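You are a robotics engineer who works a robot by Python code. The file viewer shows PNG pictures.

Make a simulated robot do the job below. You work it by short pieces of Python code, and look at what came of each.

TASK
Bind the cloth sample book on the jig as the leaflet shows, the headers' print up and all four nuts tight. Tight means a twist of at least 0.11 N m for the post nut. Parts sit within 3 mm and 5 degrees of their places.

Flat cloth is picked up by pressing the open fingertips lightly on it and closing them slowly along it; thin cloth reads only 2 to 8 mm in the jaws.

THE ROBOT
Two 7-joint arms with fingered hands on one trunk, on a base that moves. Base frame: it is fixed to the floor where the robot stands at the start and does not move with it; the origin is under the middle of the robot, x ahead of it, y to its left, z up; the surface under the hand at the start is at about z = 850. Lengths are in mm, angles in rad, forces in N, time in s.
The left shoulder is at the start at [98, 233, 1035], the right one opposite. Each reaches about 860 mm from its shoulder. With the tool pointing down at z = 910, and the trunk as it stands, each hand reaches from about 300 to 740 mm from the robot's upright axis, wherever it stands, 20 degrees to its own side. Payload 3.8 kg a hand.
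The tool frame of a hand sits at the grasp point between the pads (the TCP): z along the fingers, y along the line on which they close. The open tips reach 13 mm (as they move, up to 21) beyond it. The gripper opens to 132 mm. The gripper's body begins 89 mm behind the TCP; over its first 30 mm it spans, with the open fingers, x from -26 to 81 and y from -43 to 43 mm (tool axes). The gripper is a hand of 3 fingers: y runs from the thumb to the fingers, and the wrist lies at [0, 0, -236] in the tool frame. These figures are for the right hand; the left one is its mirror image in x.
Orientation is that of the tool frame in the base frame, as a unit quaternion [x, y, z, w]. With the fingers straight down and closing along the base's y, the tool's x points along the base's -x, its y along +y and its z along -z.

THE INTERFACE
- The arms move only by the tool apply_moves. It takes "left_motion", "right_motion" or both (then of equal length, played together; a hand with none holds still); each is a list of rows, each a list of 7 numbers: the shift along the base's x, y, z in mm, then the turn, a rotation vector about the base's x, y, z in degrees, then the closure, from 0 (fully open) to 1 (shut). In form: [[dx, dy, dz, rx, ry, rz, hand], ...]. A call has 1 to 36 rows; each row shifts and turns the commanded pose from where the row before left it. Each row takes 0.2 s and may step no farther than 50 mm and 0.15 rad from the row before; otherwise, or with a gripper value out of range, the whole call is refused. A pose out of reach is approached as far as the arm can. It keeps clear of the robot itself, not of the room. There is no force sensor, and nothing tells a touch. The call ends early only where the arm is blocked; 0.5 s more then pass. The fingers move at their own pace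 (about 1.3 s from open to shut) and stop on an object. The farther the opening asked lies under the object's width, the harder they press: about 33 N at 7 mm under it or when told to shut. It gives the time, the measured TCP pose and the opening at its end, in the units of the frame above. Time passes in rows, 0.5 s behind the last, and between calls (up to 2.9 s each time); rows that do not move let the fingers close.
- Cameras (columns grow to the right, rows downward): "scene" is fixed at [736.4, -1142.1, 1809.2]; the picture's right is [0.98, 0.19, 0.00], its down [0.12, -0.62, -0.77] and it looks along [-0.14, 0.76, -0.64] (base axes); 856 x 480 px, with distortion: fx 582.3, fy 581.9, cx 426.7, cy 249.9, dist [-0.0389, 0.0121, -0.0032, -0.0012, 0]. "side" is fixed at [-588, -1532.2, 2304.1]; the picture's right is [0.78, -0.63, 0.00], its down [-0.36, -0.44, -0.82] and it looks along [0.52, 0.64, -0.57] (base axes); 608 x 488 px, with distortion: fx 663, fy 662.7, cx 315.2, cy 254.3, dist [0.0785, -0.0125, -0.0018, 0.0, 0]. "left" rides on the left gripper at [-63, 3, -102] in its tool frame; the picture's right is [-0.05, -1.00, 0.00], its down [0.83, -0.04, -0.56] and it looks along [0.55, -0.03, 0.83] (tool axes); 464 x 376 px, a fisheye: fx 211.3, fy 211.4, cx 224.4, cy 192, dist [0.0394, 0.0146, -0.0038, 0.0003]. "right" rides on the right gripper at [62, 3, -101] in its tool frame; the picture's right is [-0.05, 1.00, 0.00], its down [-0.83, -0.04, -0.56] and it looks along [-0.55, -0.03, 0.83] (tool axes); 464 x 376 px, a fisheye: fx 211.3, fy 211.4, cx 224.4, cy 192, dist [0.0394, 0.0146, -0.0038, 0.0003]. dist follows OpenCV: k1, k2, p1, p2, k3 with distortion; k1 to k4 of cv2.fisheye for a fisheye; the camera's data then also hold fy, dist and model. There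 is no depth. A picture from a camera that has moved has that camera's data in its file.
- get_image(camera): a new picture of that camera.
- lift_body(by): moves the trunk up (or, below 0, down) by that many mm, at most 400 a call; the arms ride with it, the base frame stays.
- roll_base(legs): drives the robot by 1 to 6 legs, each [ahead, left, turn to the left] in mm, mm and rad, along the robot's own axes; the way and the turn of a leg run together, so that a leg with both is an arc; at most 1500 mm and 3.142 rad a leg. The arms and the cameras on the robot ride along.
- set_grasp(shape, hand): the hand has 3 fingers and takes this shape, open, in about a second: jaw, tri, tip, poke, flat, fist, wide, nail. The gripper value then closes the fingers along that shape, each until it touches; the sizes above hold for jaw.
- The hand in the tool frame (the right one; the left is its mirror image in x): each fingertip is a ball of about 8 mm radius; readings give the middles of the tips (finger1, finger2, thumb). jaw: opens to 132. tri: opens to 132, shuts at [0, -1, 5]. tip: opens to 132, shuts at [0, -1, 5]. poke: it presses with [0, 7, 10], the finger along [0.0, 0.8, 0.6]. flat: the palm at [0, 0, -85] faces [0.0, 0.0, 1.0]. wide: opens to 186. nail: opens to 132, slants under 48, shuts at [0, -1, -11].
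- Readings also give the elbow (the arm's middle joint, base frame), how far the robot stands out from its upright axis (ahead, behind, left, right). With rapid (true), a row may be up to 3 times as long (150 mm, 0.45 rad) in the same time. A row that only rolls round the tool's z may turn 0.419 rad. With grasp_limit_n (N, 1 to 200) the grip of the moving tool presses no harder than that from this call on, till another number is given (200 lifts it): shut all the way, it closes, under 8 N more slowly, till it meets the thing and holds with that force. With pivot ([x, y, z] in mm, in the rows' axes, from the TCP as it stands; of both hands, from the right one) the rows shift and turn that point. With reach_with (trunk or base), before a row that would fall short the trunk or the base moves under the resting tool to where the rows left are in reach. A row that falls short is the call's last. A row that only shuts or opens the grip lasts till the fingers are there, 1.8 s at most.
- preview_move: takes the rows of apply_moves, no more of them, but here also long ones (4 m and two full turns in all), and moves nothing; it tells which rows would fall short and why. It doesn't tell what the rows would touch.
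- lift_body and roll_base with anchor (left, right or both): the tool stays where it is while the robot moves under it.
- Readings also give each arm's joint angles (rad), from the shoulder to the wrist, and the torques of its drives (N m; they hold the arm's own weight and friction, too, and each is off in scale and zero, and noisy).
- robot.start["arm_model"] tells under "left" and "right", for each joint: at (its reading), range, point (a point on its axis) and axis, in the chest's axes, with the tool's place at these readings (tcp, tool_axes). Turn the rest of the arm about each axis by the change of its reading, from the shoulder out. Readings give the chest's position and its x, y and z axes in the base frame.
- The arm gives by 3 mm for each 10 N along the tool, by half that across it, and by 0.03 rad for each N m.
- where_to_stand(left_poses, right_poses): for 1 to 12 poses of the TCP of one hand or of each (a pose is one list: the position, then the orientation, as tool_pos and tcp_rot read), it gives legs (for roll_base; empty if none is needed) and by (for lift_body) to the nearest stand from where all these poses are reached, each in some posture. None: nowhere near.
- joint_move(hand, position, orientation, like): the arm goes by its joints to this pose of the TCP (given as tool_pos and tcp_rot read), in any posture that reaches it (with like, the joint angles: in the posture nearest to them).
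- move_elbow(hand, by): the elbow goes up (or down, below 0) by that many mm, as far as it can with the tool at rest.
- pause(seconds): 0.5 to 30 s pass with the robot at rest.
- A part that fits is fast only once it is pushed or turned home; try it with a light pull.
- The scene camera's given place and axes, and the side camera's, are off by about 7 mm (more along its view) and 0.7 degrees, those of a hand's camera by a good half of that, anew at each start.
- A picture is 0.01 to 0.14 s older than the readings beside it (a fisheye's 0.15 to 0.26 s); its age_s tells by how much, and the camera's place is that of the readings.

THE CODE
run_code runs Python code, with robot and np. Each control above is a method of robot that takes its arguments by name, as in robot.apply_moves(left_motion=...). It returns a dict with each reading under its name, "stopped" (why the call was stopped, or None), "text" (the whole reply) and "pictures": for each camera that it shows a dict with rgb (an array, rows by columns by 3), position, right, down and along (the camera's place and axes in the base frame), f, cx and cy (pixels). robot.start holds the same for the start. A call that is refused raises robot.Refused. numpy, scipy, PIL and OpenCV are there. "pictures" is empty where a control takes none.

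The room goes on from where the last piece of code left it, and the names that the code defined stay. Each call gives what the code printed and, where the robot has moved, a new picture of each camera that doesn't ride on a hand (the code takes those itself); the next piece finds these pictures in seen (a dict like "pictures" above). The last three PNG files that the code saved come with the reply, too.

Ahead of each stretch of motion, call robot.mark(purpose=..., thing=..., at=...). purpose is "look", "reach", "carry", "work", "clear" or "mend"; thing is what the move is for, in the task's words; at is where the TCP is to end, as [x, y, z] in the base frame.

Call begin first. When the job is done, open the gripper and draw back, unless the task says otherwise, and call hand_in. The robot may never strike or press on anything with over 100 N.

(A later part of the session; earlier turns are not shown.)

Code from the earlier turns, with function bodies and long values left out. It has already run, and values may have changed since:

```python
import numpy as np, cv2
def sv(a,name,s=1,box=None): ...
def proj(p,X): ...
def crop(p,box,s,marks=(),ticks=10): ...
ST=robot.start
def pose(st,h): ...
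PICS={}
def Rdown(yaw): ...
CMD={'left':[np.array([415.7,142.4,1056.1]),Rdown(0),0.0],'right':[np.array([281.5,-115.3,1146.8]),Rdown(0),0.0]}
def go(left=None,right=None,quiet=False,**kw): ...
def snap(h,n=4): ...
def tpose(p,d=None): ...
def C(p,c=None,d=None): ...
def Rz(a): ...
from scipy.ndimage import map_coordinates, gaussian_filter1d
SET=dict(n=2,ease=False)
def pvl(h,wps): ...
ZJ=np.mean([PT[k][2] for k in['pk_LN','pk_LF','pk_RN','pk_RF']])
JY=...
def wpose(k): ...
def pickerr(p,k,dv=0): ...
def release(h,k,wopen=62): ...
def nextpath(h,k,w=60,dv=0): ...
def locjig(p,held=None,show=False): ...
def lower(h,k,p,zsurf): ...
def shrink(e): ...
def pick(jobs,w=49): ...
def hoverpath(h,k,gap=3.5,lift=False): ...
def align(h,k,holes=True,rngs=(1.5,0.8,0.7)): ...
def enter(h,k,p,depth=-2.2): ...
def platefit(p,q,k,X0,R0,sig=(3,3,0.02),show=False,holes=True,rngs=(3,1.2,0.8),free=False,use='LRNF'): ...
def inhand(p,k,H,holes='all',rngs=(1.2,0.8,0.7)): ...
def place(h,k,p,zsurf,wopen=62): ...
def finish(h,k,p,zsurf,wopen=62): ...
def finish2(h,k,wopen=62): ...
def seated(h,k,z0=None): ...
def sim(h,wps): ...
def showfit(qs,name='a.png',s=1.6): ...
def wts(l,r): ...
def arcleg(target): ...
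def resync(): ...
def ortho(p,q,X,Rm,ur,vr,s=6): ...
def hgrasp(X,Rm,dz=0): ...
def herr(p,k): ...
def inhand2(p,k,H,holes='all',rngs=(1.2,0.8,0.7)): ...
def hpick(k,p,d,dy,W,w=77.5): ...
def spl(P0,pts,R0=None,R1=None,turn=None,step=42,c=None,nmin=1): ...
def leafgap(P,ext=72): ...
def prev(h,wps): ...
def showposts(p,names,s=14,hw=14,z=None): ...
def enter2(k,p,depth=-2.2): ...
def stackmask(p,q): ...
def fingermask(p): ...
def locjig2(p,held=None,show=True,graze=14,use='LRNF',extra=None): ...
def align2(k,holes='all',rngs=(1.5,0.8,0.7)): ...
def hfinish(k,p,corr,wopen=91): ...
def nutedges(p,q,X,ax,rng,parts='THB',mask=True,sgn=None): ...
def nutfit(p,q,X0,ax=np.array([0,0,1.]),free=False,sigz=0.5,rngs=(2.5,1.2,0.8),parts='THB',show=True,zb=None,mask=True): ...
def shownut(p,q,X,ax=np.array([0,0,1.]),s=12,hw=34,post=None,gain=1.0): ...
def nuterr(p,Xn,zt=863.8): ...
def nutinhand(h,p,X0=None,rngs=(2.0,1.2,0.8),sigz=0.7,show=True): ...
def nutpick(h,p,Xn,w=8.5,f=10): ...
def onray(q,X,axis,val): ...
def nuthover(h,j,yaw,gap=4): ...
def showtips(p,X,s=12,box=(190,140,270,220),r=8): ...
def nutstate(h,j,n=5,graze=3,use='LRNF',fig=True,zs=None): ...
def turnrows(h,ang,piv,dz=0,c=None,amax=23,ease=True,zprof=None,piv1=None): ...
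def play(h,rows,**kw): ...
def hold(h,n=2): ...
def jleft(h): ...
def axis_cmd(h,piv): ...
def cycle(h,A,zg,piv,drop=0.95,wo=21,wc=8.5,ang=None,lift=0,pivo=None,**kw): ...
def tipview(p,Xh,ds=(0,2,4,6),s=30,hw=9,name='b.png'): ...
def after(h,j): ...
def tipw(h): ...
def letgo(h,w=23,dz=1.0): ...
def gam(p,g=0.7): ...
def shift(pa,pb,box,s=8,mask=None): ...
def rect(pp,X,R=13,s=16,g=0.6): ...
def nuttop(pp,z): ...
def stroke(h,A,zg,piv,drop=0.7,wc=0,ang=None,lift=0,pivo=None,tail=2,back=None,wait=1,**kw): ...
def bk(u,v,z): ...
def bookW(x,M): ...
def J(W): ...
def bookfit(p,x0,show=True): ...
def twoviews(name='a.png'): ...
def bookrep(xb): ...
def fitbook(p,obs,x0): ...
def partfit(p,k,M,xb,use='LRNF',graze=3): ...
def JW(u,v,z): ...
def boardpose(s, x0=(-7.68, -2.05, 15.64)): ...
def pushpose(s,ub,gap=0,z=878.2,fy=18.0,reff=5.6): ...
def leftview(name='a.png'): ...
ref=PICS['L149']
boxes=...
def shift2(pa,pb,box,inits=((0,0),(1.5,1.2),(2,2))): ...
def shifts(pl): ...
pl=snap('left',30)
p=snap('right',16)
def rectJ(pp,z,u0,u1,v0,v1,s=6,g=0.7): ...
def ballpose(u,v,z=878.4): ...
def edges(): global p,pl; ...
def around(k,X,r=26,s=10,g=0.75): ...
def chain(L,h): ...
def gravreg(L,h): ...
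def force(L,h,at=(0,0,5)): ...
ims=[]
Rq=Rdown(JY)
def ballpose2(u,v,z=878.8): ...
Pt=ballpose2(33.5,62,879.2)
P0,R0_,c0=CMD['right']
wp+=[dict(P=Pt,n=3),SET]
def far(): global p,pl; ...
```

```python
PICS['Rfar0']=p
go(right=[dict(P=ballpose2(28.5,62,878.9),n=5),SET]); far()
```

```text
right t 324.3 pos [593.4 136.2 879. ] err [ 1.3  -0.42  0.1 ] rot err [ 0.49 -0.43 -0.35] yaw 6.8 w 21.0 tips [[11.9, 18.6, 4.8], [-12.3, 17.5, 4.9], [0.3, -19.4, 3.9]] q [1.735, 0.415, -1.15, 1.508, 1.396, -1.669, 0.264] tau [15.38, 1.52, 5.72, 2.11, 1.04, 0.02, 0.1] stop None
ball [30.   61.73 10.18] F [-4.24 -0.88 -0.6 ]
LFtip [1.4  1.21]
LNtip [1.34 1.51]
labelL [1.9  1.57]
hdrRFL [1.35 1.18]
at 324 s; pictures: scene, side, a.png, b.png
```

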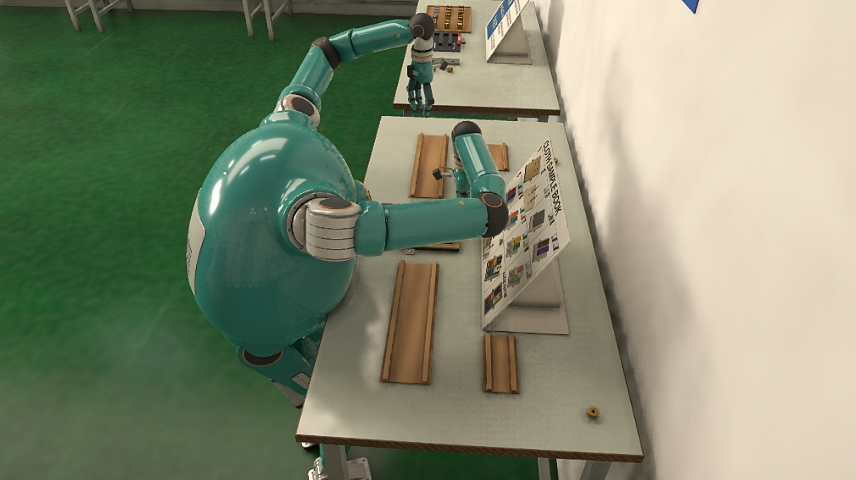

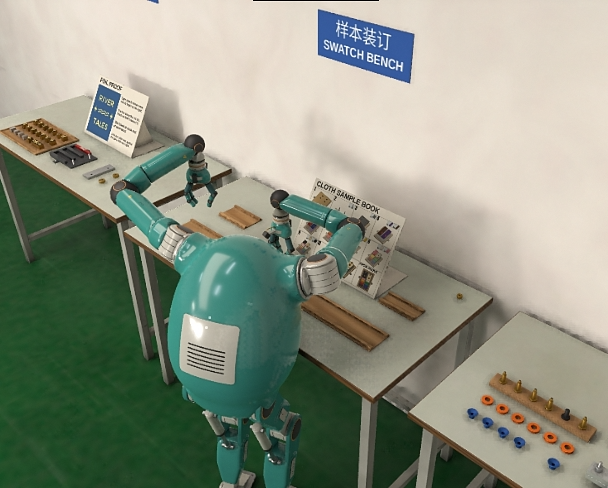

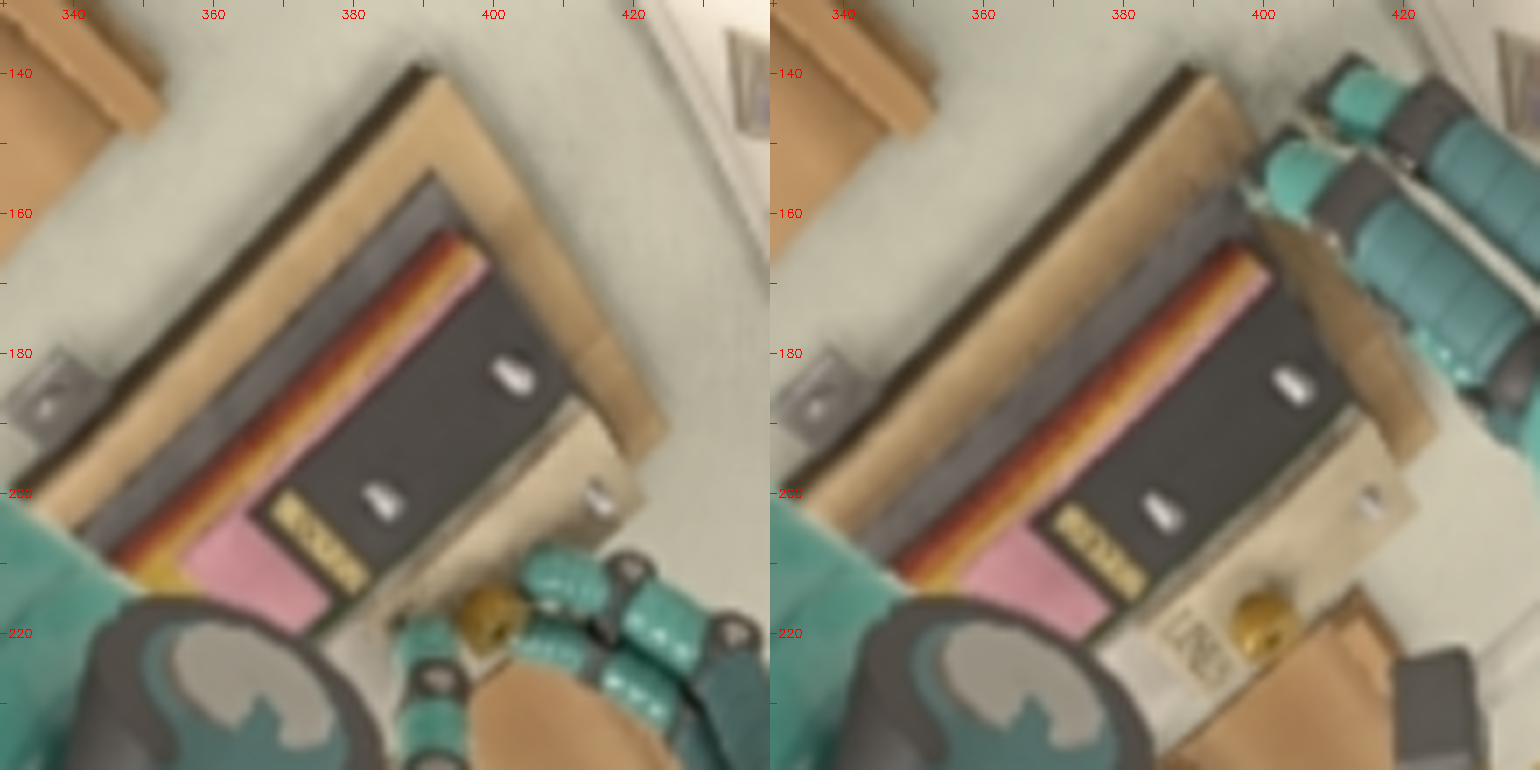

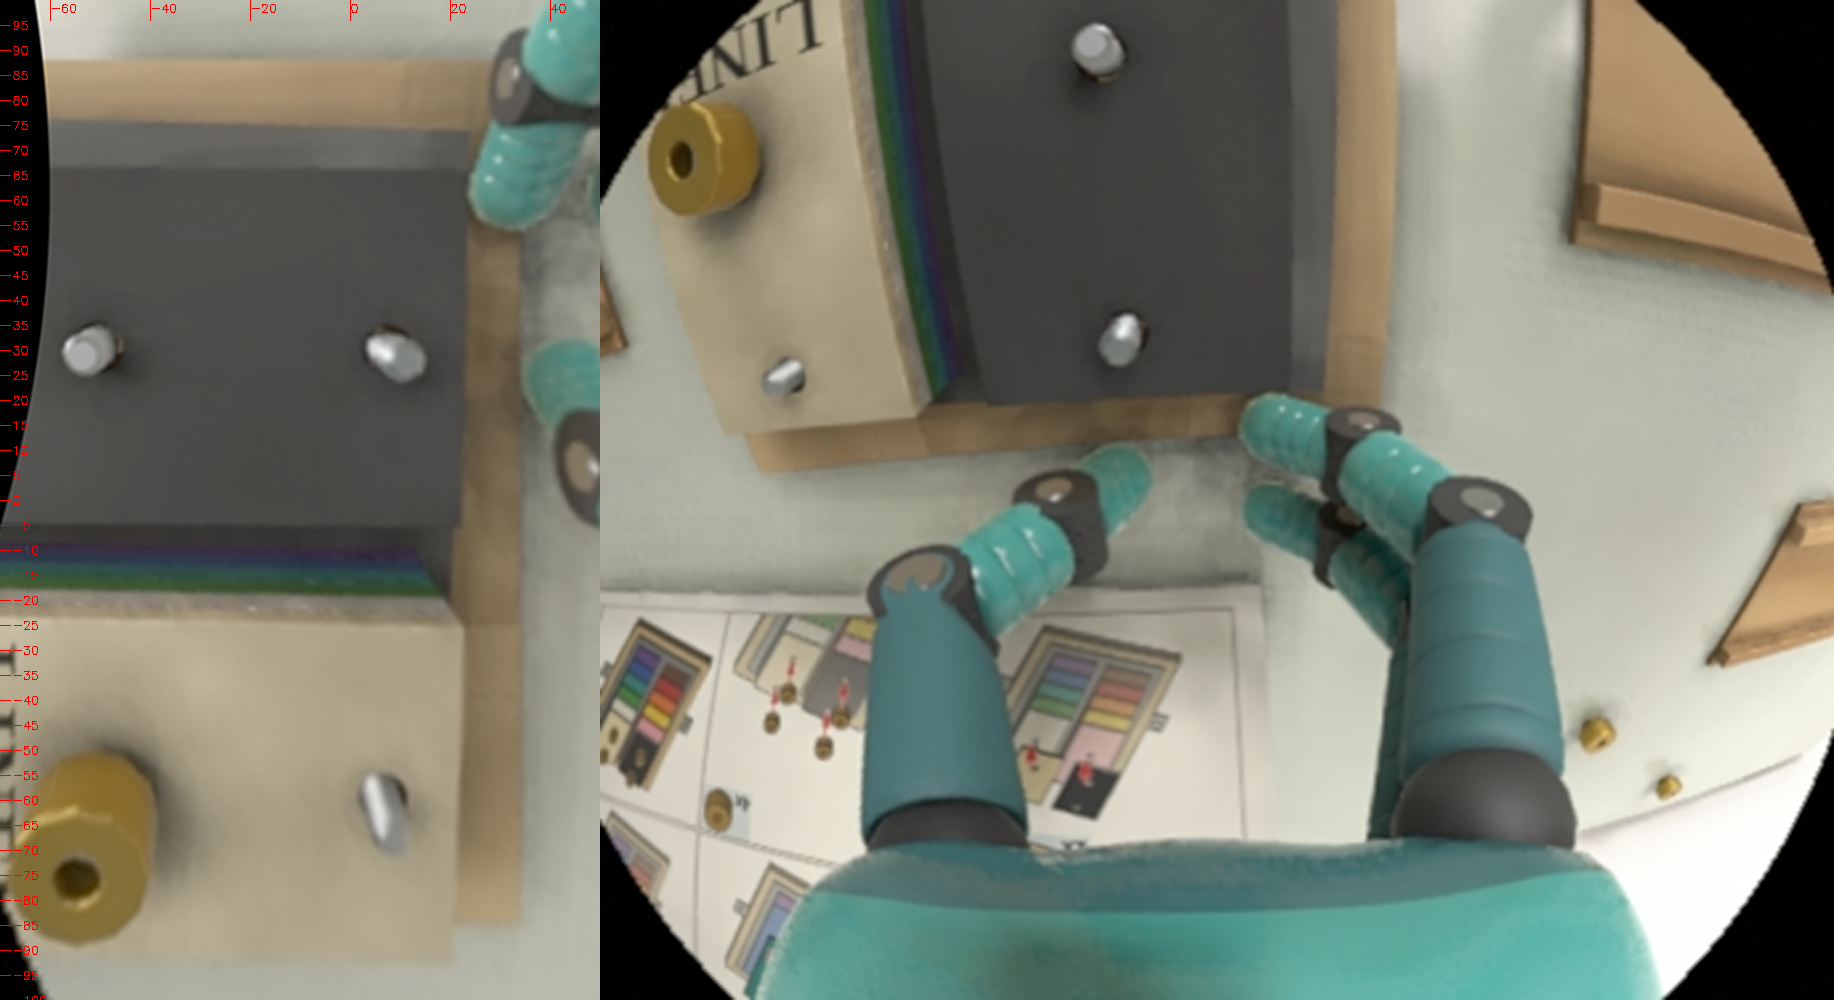

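```python
PICS['Rfar1']=p
go(right=[dict(P=ballpose2(26.5,62.3,878.7),n=3),SET]); far()
```

```text
right t 325.7 pos [589.4 136.3 878. ] err [-0.67 -0.37 -0.7 ] rot err [ 0.24 -0.21 -0.35] yaw 6.8 w 21.7 tips [[12.0, 18.8, 5.1], [-12.3, 17.5, 4.9], [-0.5, -19.7, 5.4]] q [1.735, 0.41, -1.15, 1.511, 1.4, -1.672, 0.272] tau [16.12, 1.74, 5.9, 1.16, 0.35, 0.04, 0.03] stop None
ball [25.92 62.5   8.86] F [-1.51 -0.01 -0.4 ]
LFtip [0.7  1.32]
LNtip [0.58 2.59]
labelL [1.21 2.22]
hdrRFL [0.69 1.36]
at 326 s; pictures: scene, side, a.png, b.png
```

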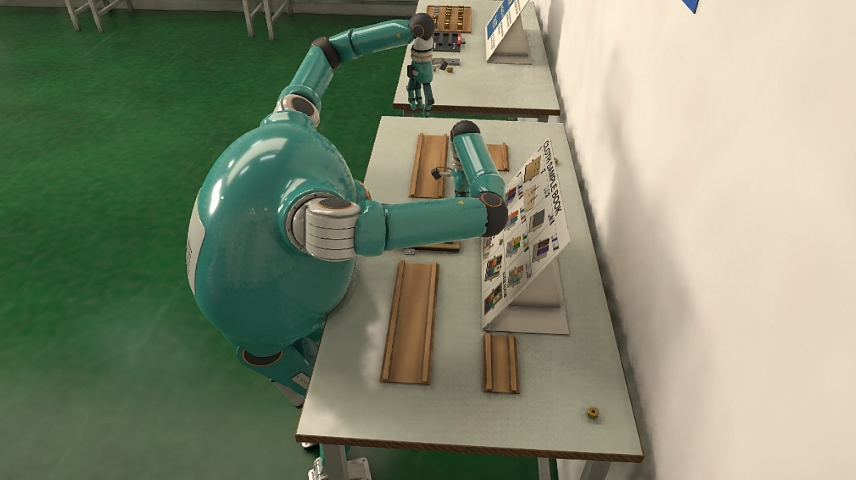

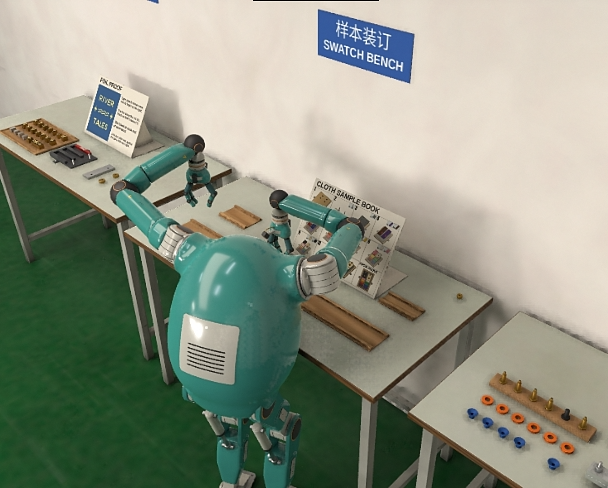

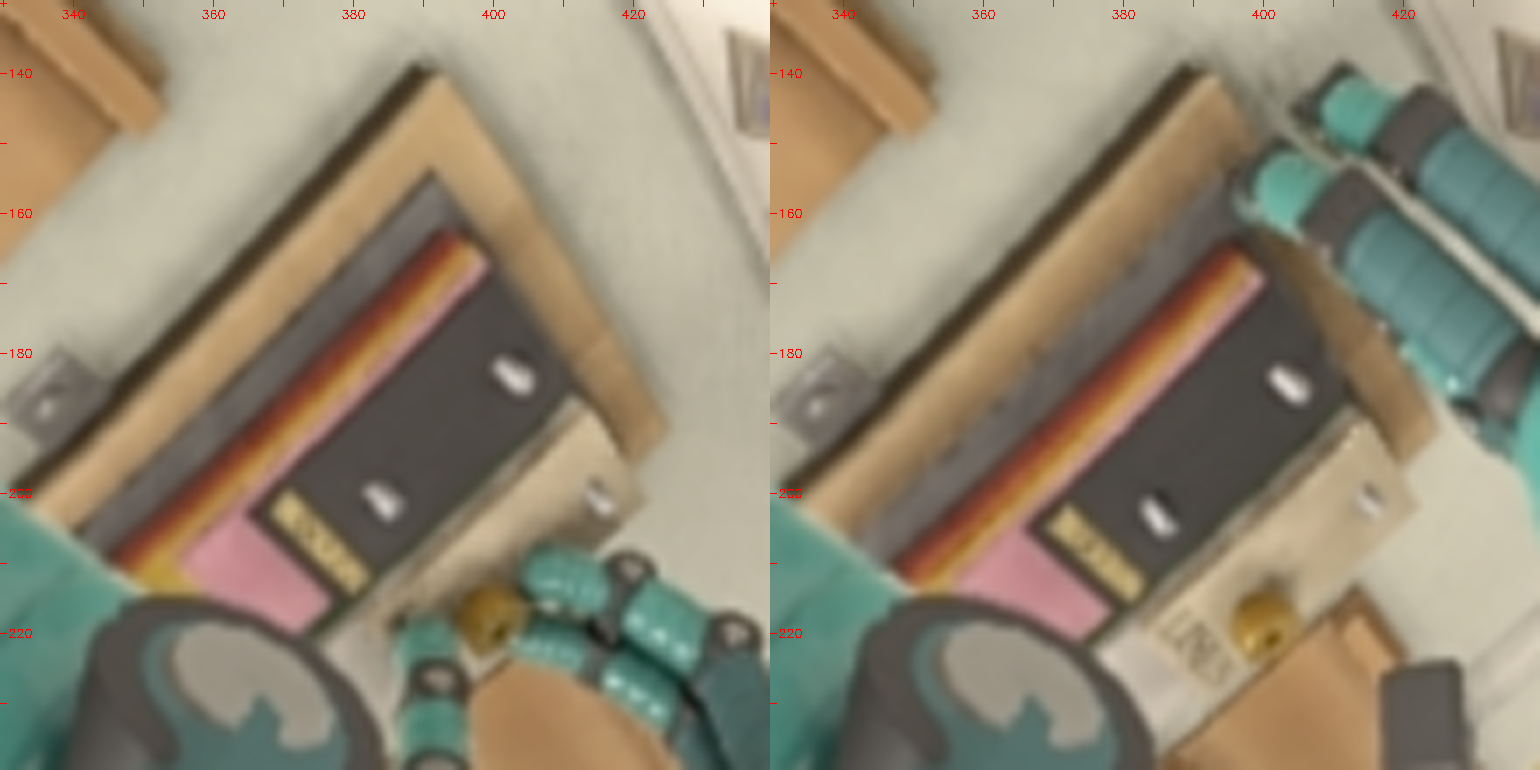

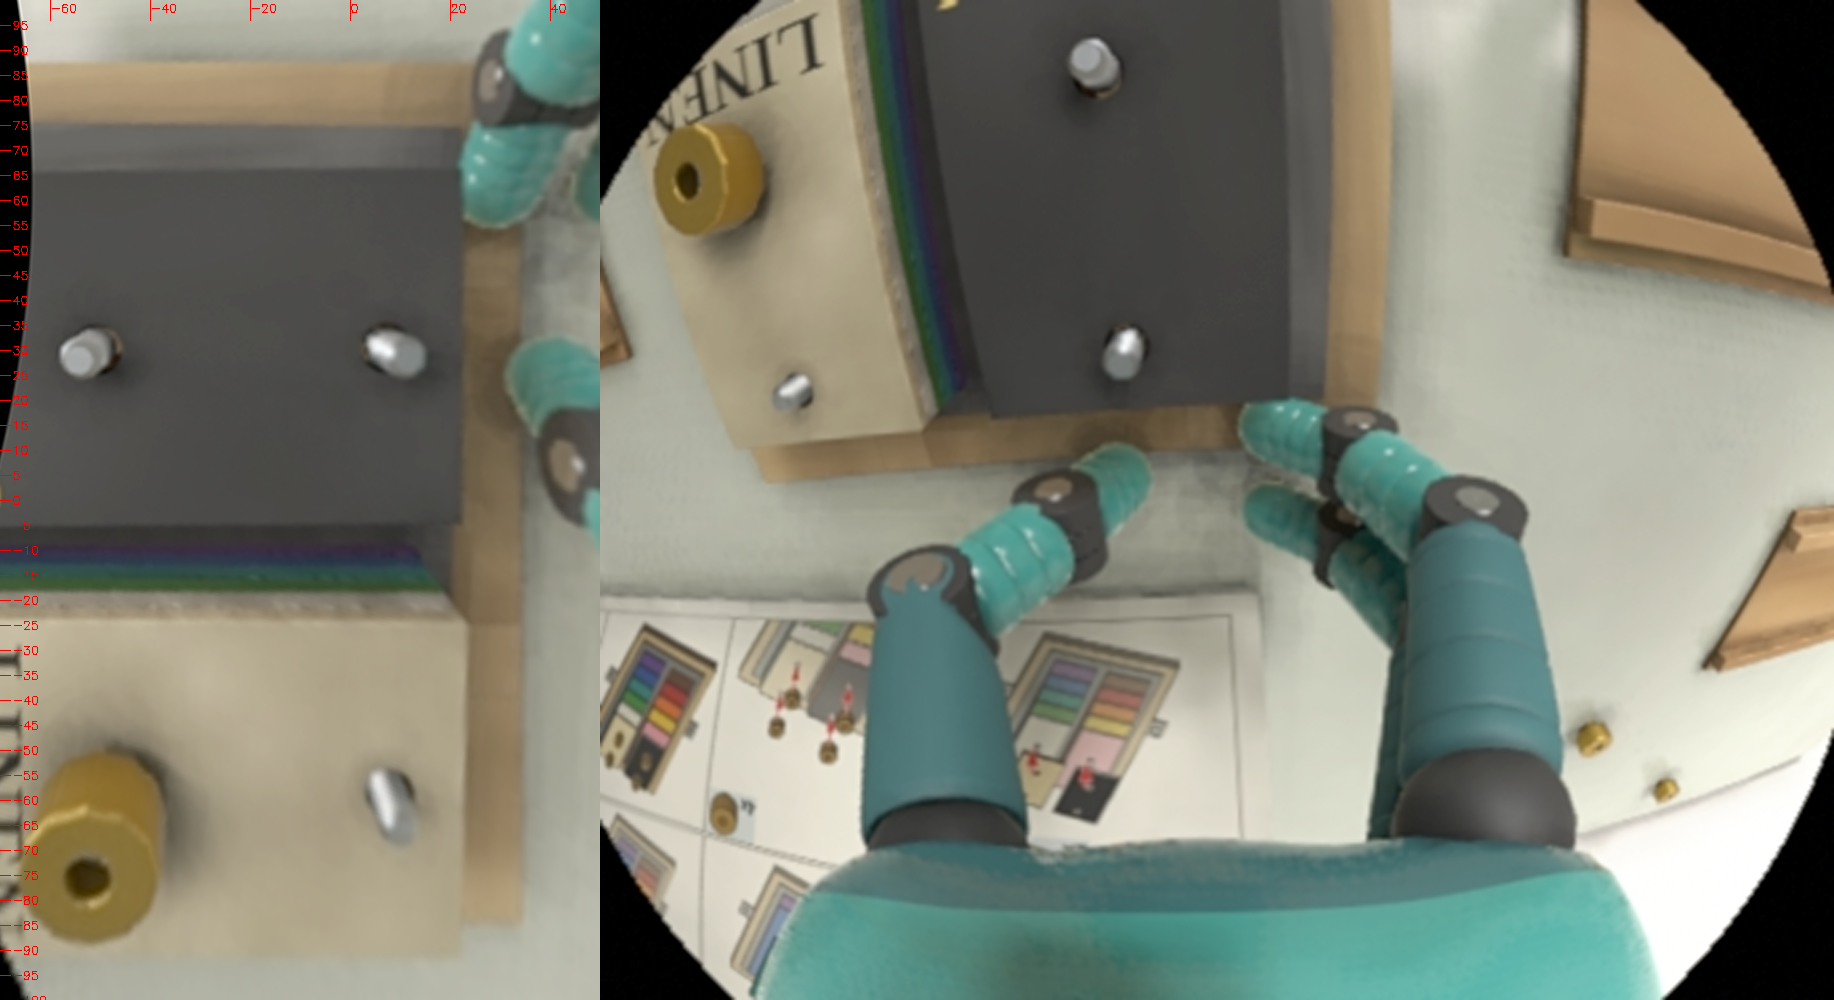

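```python
PICS['Rfar2']=p
from scipy.ndimage import gaussian_filter1d
def edgepts(pp,A0,B0,nrm,n=12,rng=3,ch=0,sign=1):
    # returns image points of the strongest edge across the 3D segment A0-B0
    q=C(pp); out=[]; g=pp['rgb'].astype(float); g=((g/255)**2.2)[...,ch]
    for t in np.linspace(0,1,n):
        X=A0+(B0-A0)*t; s=np.arange(-rng,rng,0.1); tan=(B0-A0)/np.linalg.norm(B0-A0)
        pr=np.mean([map_coordinates(g,proj(q,X+s[:,None]*nrm+k*tan)[:,::-1].T,order=3,prefilter=False) for k in(-1,0,1)],0)
        d=sign*np.gradient(gaussian_filter1d(pr,3)); i=np.argmax(d[3:-3])+3; out.append(X+s[i]*nrm)
    return np.array(out)
eu,ev=Rz(JY)[:,0],Rz(JY)[:,1]
for k in('Rfar0','Rfar1','Rfar2'):
    pp=PICS[k]; pp['d']=np.zeros(6)
    jl=J(edgepts(pp,JW(-50,90,ZJ),JW(15,90,ZJ),ev,ch=2)); jf=J(edgepts(pp,JW(37,-70,ZJ),JW(37,0,ZJ),eu,ch=2))
    bl=J(edgepts(pp,JW(-50,75,ZJ+7),JW(15,75,ZJ+7),ev,ch=0))
    fl_=lambda X,a,b:np.polyfit(X[:,a],X[:,b],1)
    print(k,'cam',J(C(pp)['position']).round(1),'jigL',fl_(jl,0,1).round(4),'jigF',fl_(jf,1,0).round(4),'boardL',fl_(bl,0,1).round(4))
ims=[]
for k in('Rfar0','Rfar1','Rfar2'):
    ims.append(np.hstack([rectJ(PICS[k],904.3,-56,-34,23,45,s=20,g=0.7),rectJ(PICS[k],904.3,-11,11,23,45,s=20,g=0.7),rectJ(PICS[k],901.3,-11,11,-46,-24,s=20,g=0.9)]))
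sv(np.vstack(ims),'a.png',1)
```

```text
Rfar0 cam [-21.8  48.6 125.7] jigL [-0.   91.64] jigF [-0.   37.74] boardL [-0.03 75.7 ]
Rfar1 cam [-25.6  46.8 125.1] jigL [-0.   90.74] jigF [-0.   37.29] boardL [-0.03 74.33]
Rfar2 cam [-28.7  47.6 125.5] jigL [-0.   90.22] jigF [ 0.   37.74] boardL [-0.01 74.68]
at 326 s; pictures: a.png
```

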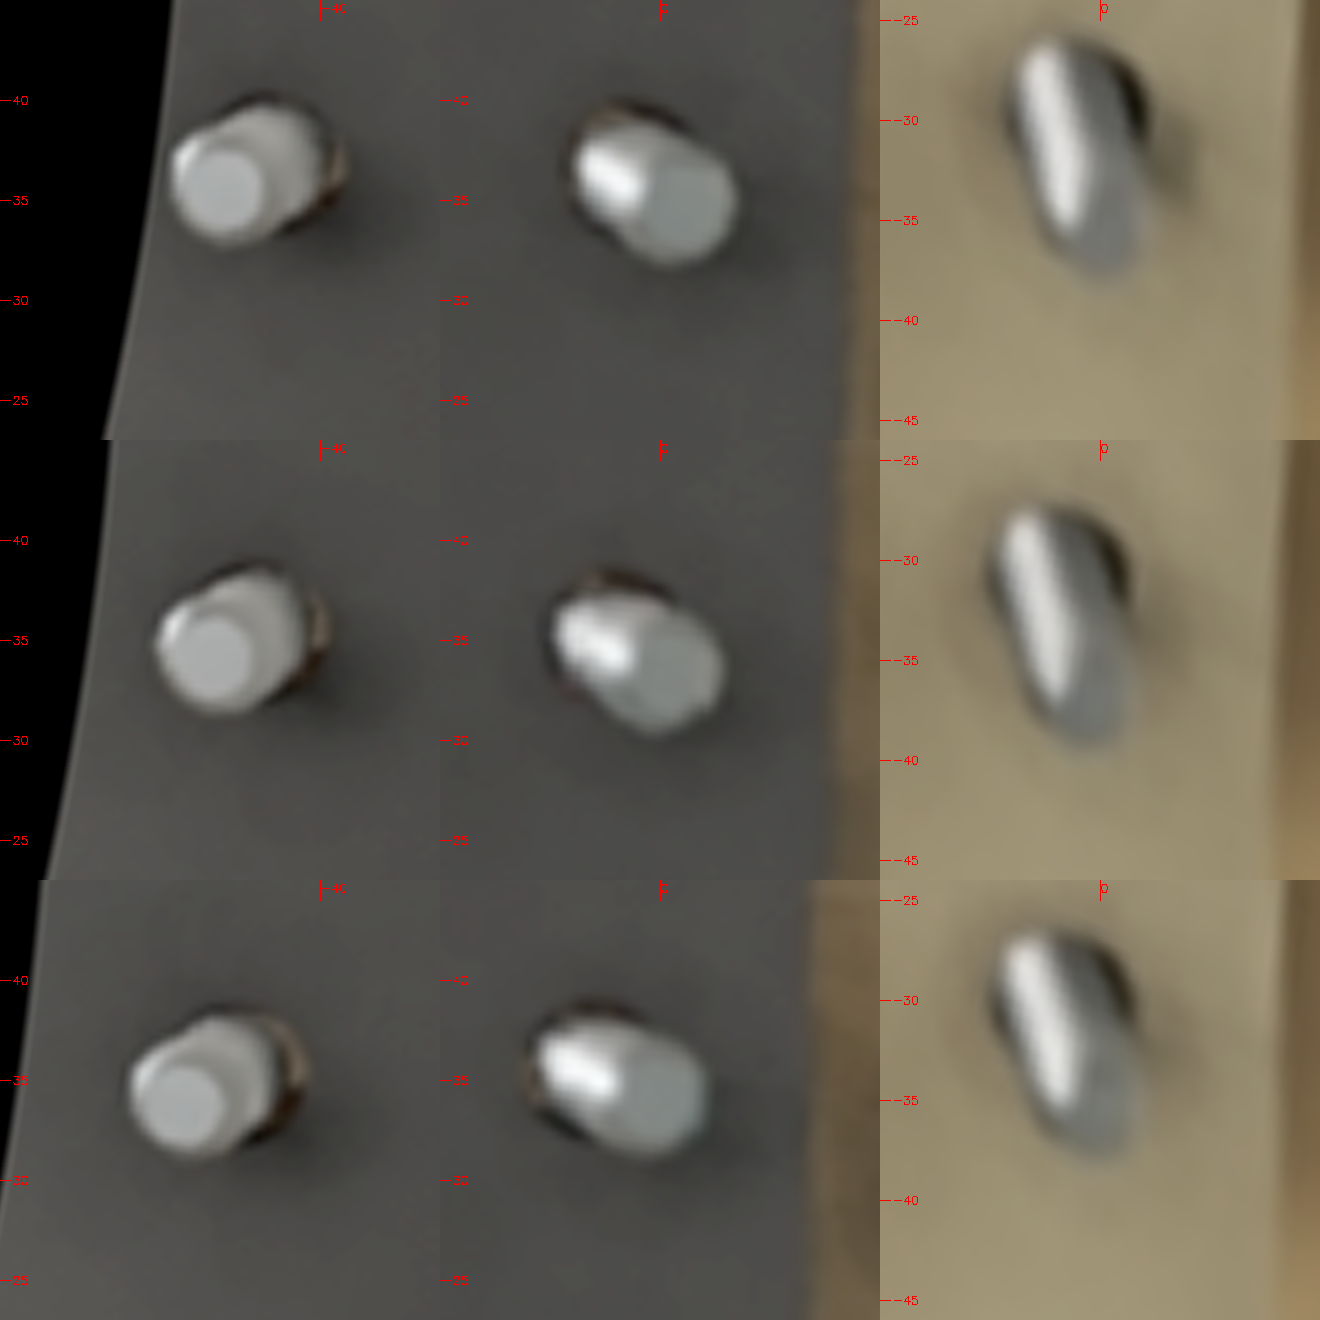

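```python
np.set_printoptions(precision=2,suppress=True)
TH=np.array([0.1,-19.8,4.0])
def thumbpose(u,v,zt,R=None):
    R=Rq if R is None else R
    return JW(u,v,zt+8)-R@TH
Pt=thumbpose(-47.2,33.7,907.3)
robot.mark(purpose='mend',thing='left near post (press its head home into the pocket)',at=[float(x) for x in thumbpose(-47.2,33.7,901)])
P0,R0_,c0=CMD['right']
wp=[dict(P=P0+4*eu+[0,0,3],n=1)]
wp+=spl(P0+4*eu+[0,0,3],[JW(43,46,905),JW(25,50,927),JW(-25,53,930),Pt+[0,0,4]],step=22)+[dict(P=Pt,n=1),SET]
print([J(x).round().tolist() for x in sim('right',wp)]); prev('right',wp)
go(right=wp)
def post_view(boxes_=('LFtip','LNtip','labelL')):
    global p,pl
    p=snap('right',12); pl=snap('left',20)
    P,R=pose(ST,'right'); print('thumb ball',J(P+R@np.array(ST['right_fingertips'][2])),'F',force(ST,'right')[0]@Rz(JY))
    s0=shift2(ref,pl,boxes['jigcorner'])[0][:2]
    for k in boxes_: print(k,shift2(ref,pl,boxes[k])[0][:2]-s0)
    sv(np.hstack([crop(gam(ref,0.8),(330,130,440,240),7),crop(gam(pl,0.8),(330,130,440,240),7)]),'a.png')
    sv(gam(p,0.8)['rgb'],'b.png',3)
post_view()
```

```text
[[43.0, 44.0, 18.0], [43.0, 46.0, 39.0], [34.0, 48.0, 57.0], [15.0, 51.0, 64.0], [-6.0, 52.0, 66.0], [-27.0, 53.0, 66.0], [-47.0, 54.0, 59.0], [-47.0, 54.0, 55.0], [-47.0, 54.0, 55.0], [-47.0, 54.0, 55.0]]
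10 rows: every row is in reach
right fingertips at the last pose, as now bent (base frame): [[489.0, 153.0, 914.0], [513.0, 155.0, 914.0], [505.0, 116.0, 914.0]]
right t 327.7 pos [502.8 134.9 919. ] err [-1.14 -0.69 -0.3 ] rot err [ 0.24 -0.21 -0.35] yaw 6.8 w 21.5 tips [[12.5, 17.4, 5.1], [-12.3, 17.5, 4.9], [-0.5, -18.5, 4.3]] q [1.815, 0.314, -1.124, 1.648, 1.468, -1.738, 0.524] tau [14.37, 2.49, 5.83, 0.21, -0.05, -0.05, -0.01] stop None
thumb ball [-47.92  34.47  50.57] F [ 0.21  0.07 -1.  ]
LFtip [1.28 1.47]
LNtip [0.72 1.59]
labelL [1.38 2.12]
at 328 s; pictures: scene, side, a.png, b.png
```

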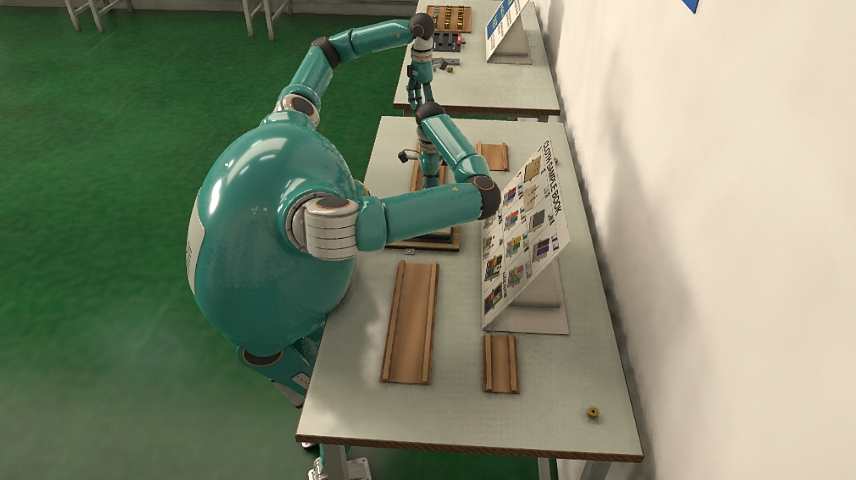

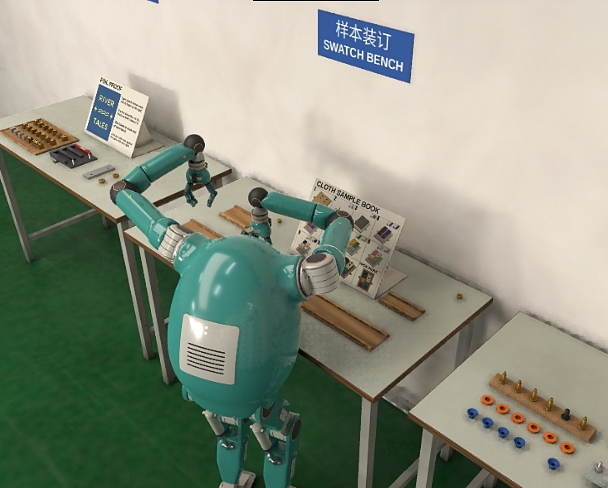

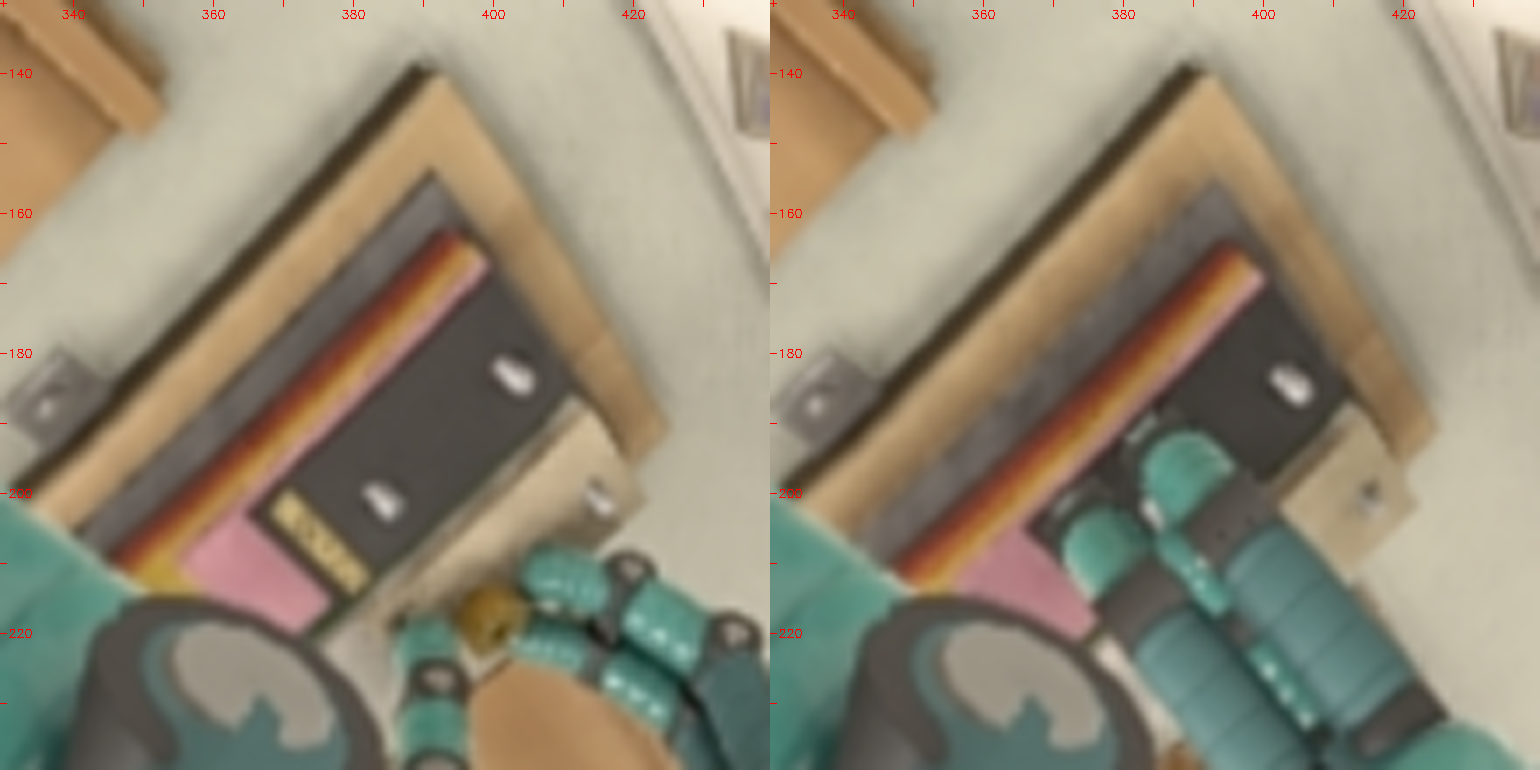

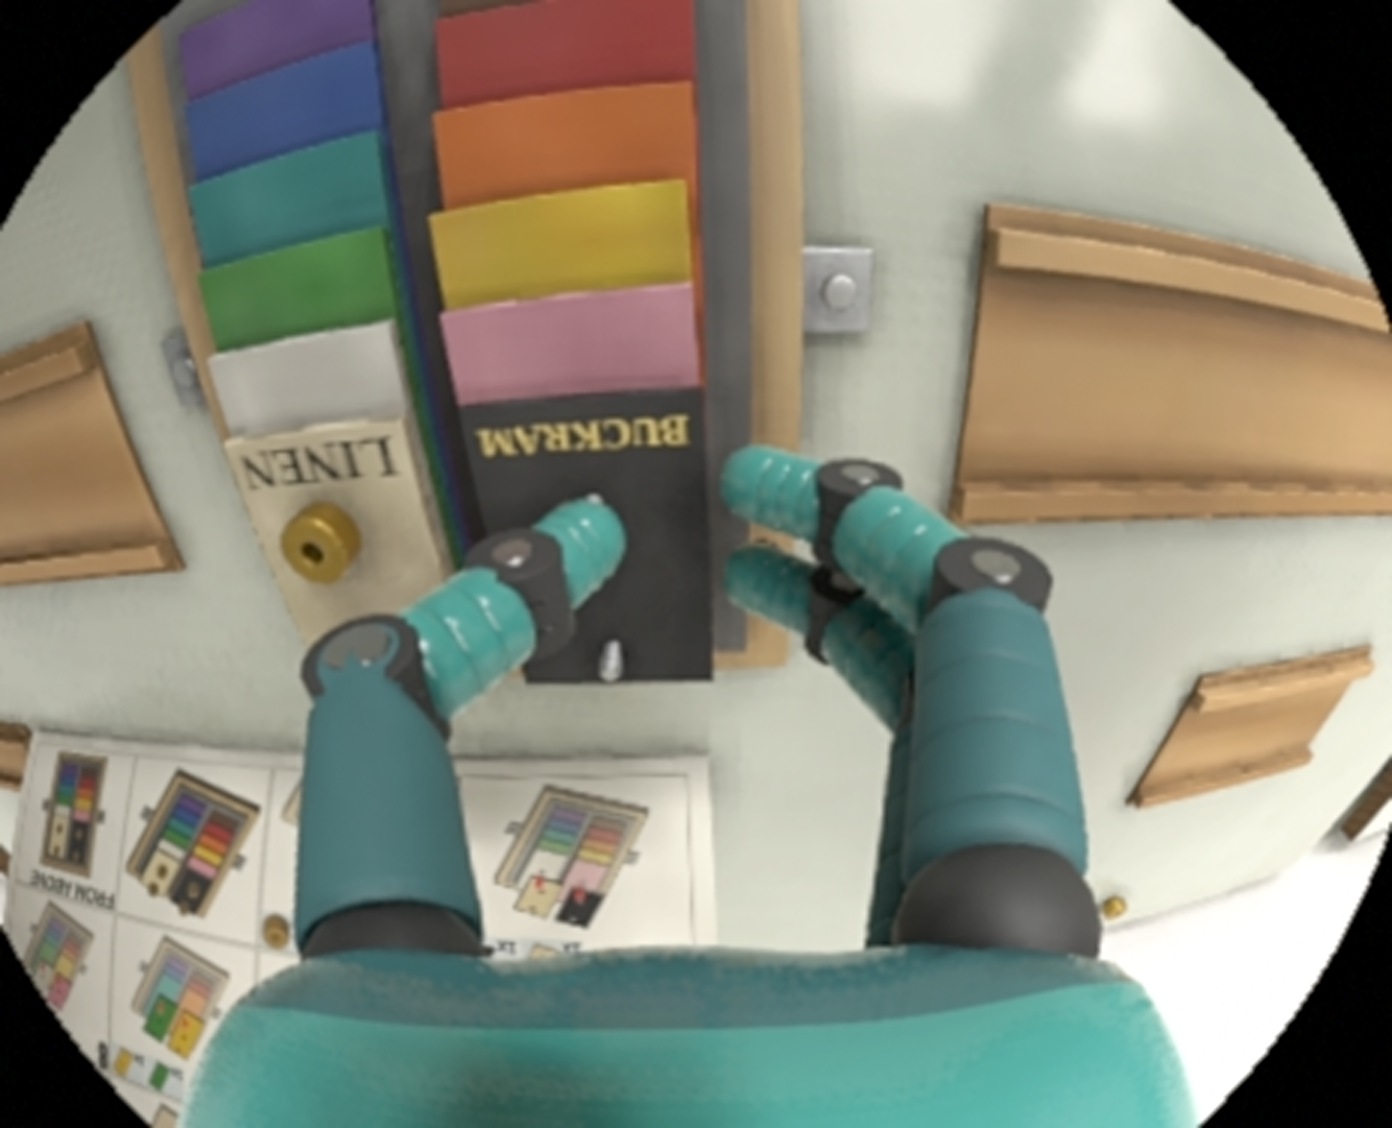

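```python
go(right=[dict(P=thumbpose(-46.6,33.6,903.0),n=2),dict(P=thumbpose(-45.2,34.4,900.8),n=3),SET]); post_view()
```

```text
right t 329.4 pos [503.2 136.8 919.4] err [-2.64  0.27  6.6 ] rot err [-0.1  -0.24 -0.24] yaw 6.9 w 21.4 tips [[12.5, 17.4, 5.1], [-12.3, 17.5, 4.9], [-0.5, -18.5, 4.3]] q [1.817, 0.309, -1.124, 1.634, 1.47, -1.742, 0.517] tau [10.93, 2.18, 1.99, -0.67, -0.73, 0.34, 0.01] stop None
thumb ball [-47.25  36.28  51.08] F [  1.97   2.88 -13.9 ]
LFtip [1.51 1.55]
LNtip [0.67 1.51]
labelL [1.48 2.13]
at 329 s; pictures: scene, side, a.png, b.png
```

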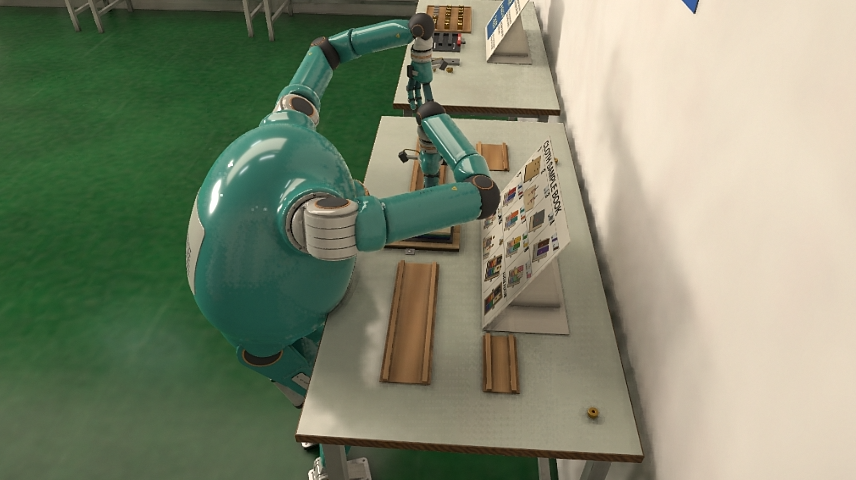

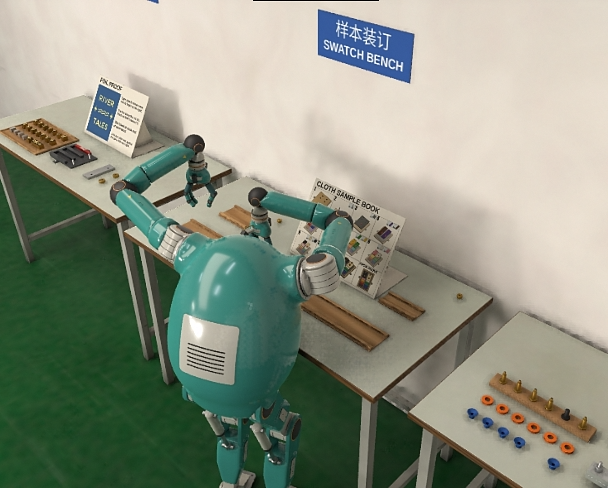

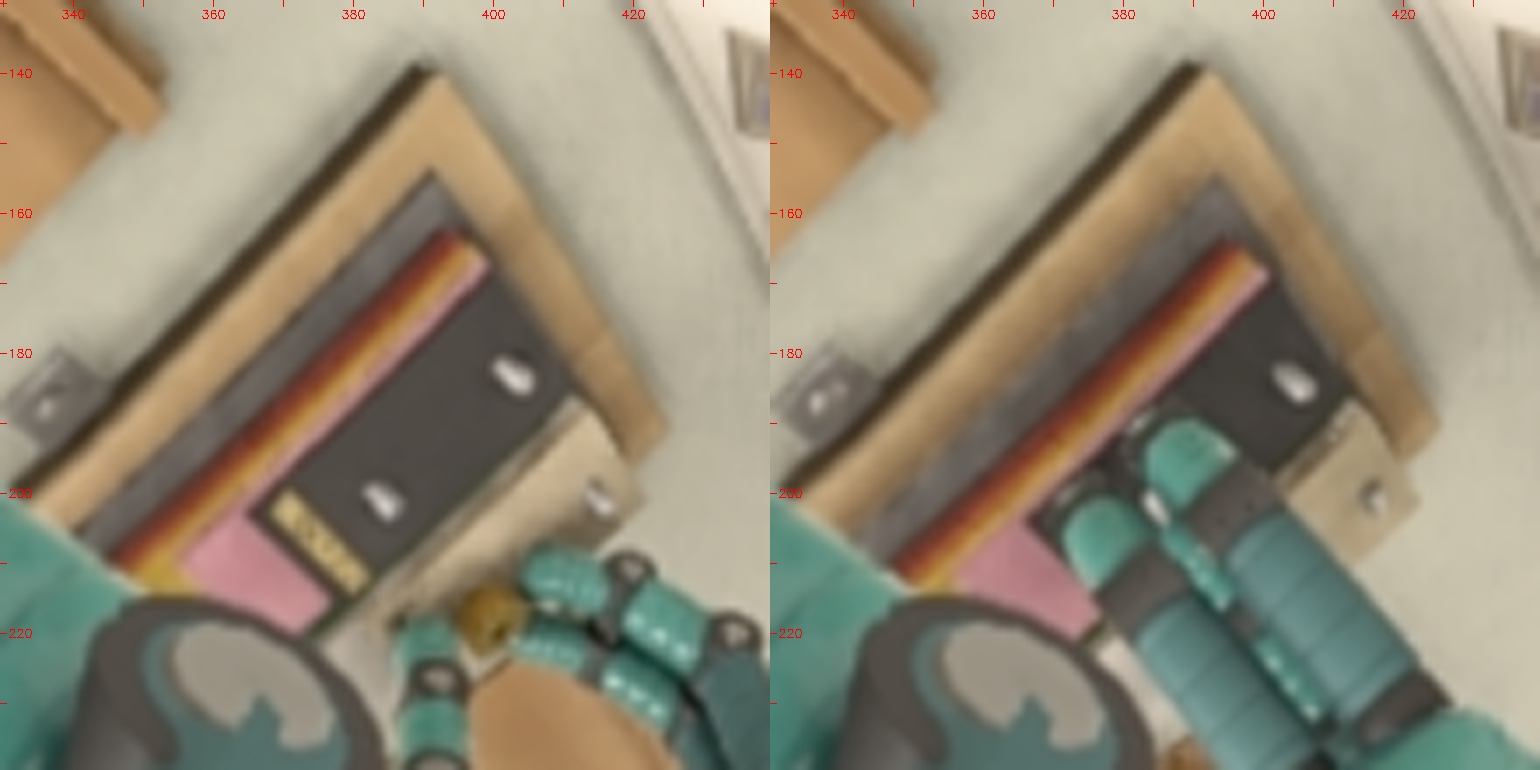

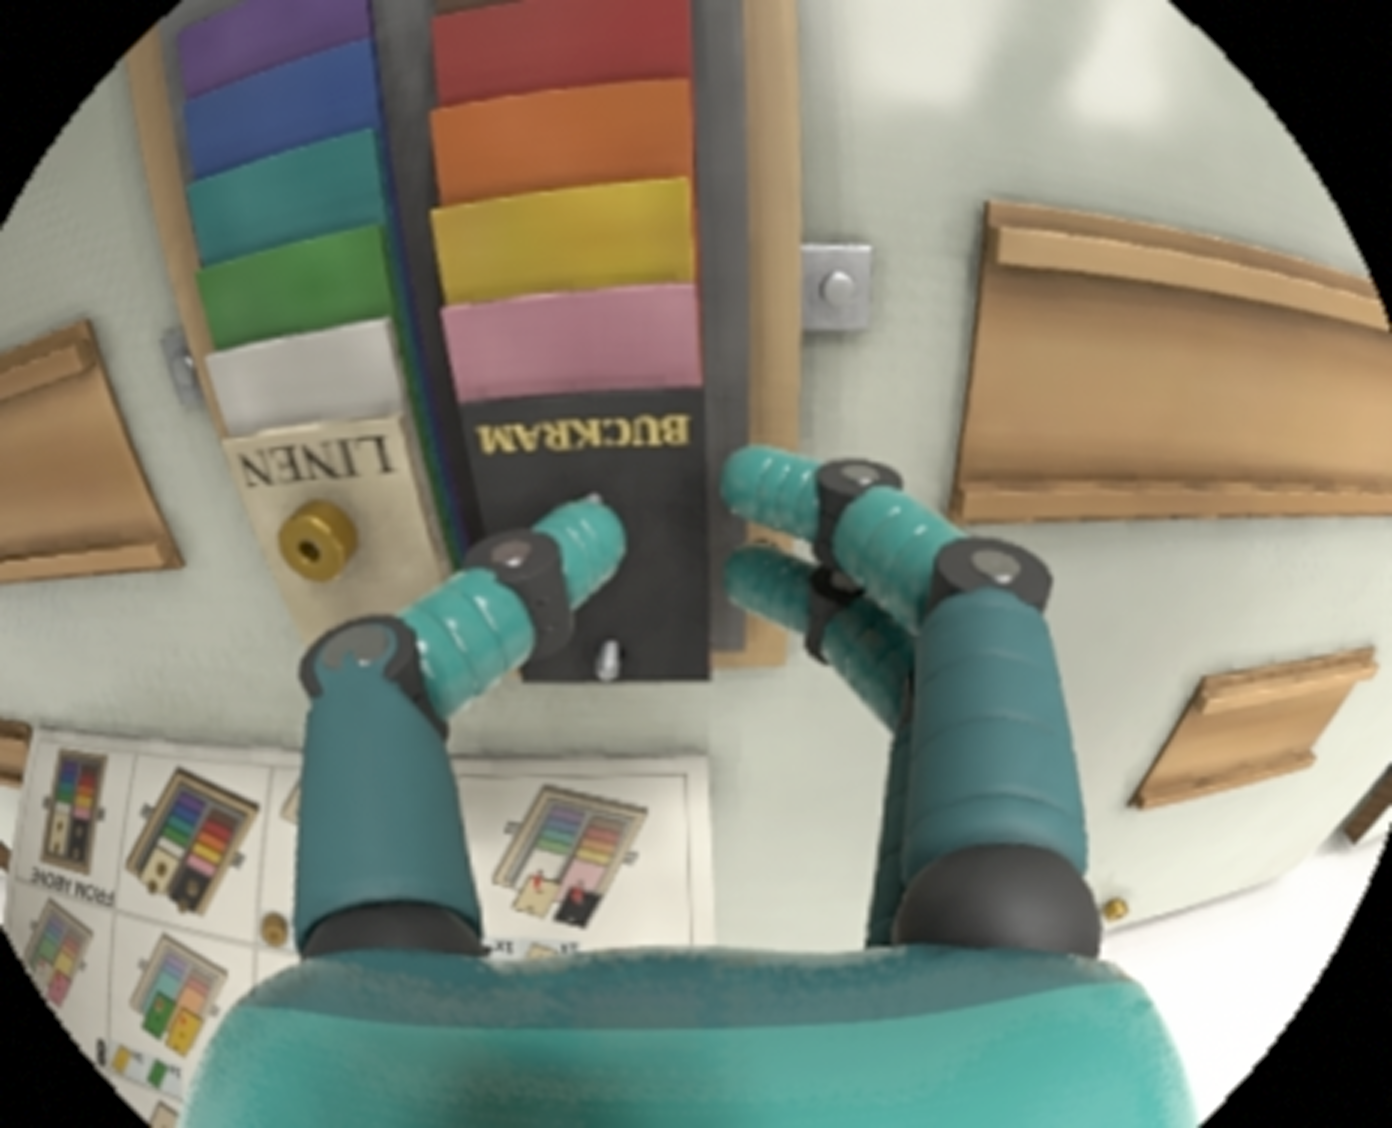

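```python
PICS['Rpress']=p
locjig2(p,None,graze=3,use='LRNF'); print(J(tpose(p)[0]),tpose(p)[0])
showfit([p],'a.png',3)
for k in('Rfar0','Rfar1','Rfar2'):
    pp=PICS[k]; locjig2(pp,None,graze=3,use='LRF',show=False)
```

```text
jig d [ 0.24 -0.04  0.3 ] [-0.01  0.02  0.08] dims [0. 0. 0. 0.] n [70, 8, 0, 0] med res px [0.15, 0.04, None, None]
  locjig2 R185 d [-0.19  0.11 -0.31] [ 0.01 -0.02 -0.08] true-cmd [-1.88  0.5   5.41]
[-46.9   54.92  54.15] [503.97 137.03 918.21]
  locjig2 R177 d [-0.32 -1.2  -0.37] [ 0.07 -0.03 -0.  ] true-cmd [ 90.25   0.83 -34.76]
  locjig2 R179 d [ 0.15  0.23 -0.37] [ 0.07 -0.03 -0.02] true-cmd [ 87.59   0.37 -35.08]
  locjig2 R181 d [-0.58  0.58 -0.02] [-0.02  0.01  0.01] true-cmd [ 83.46   0.86 -34.5 ]
at 329 s; pictures: a.png
```

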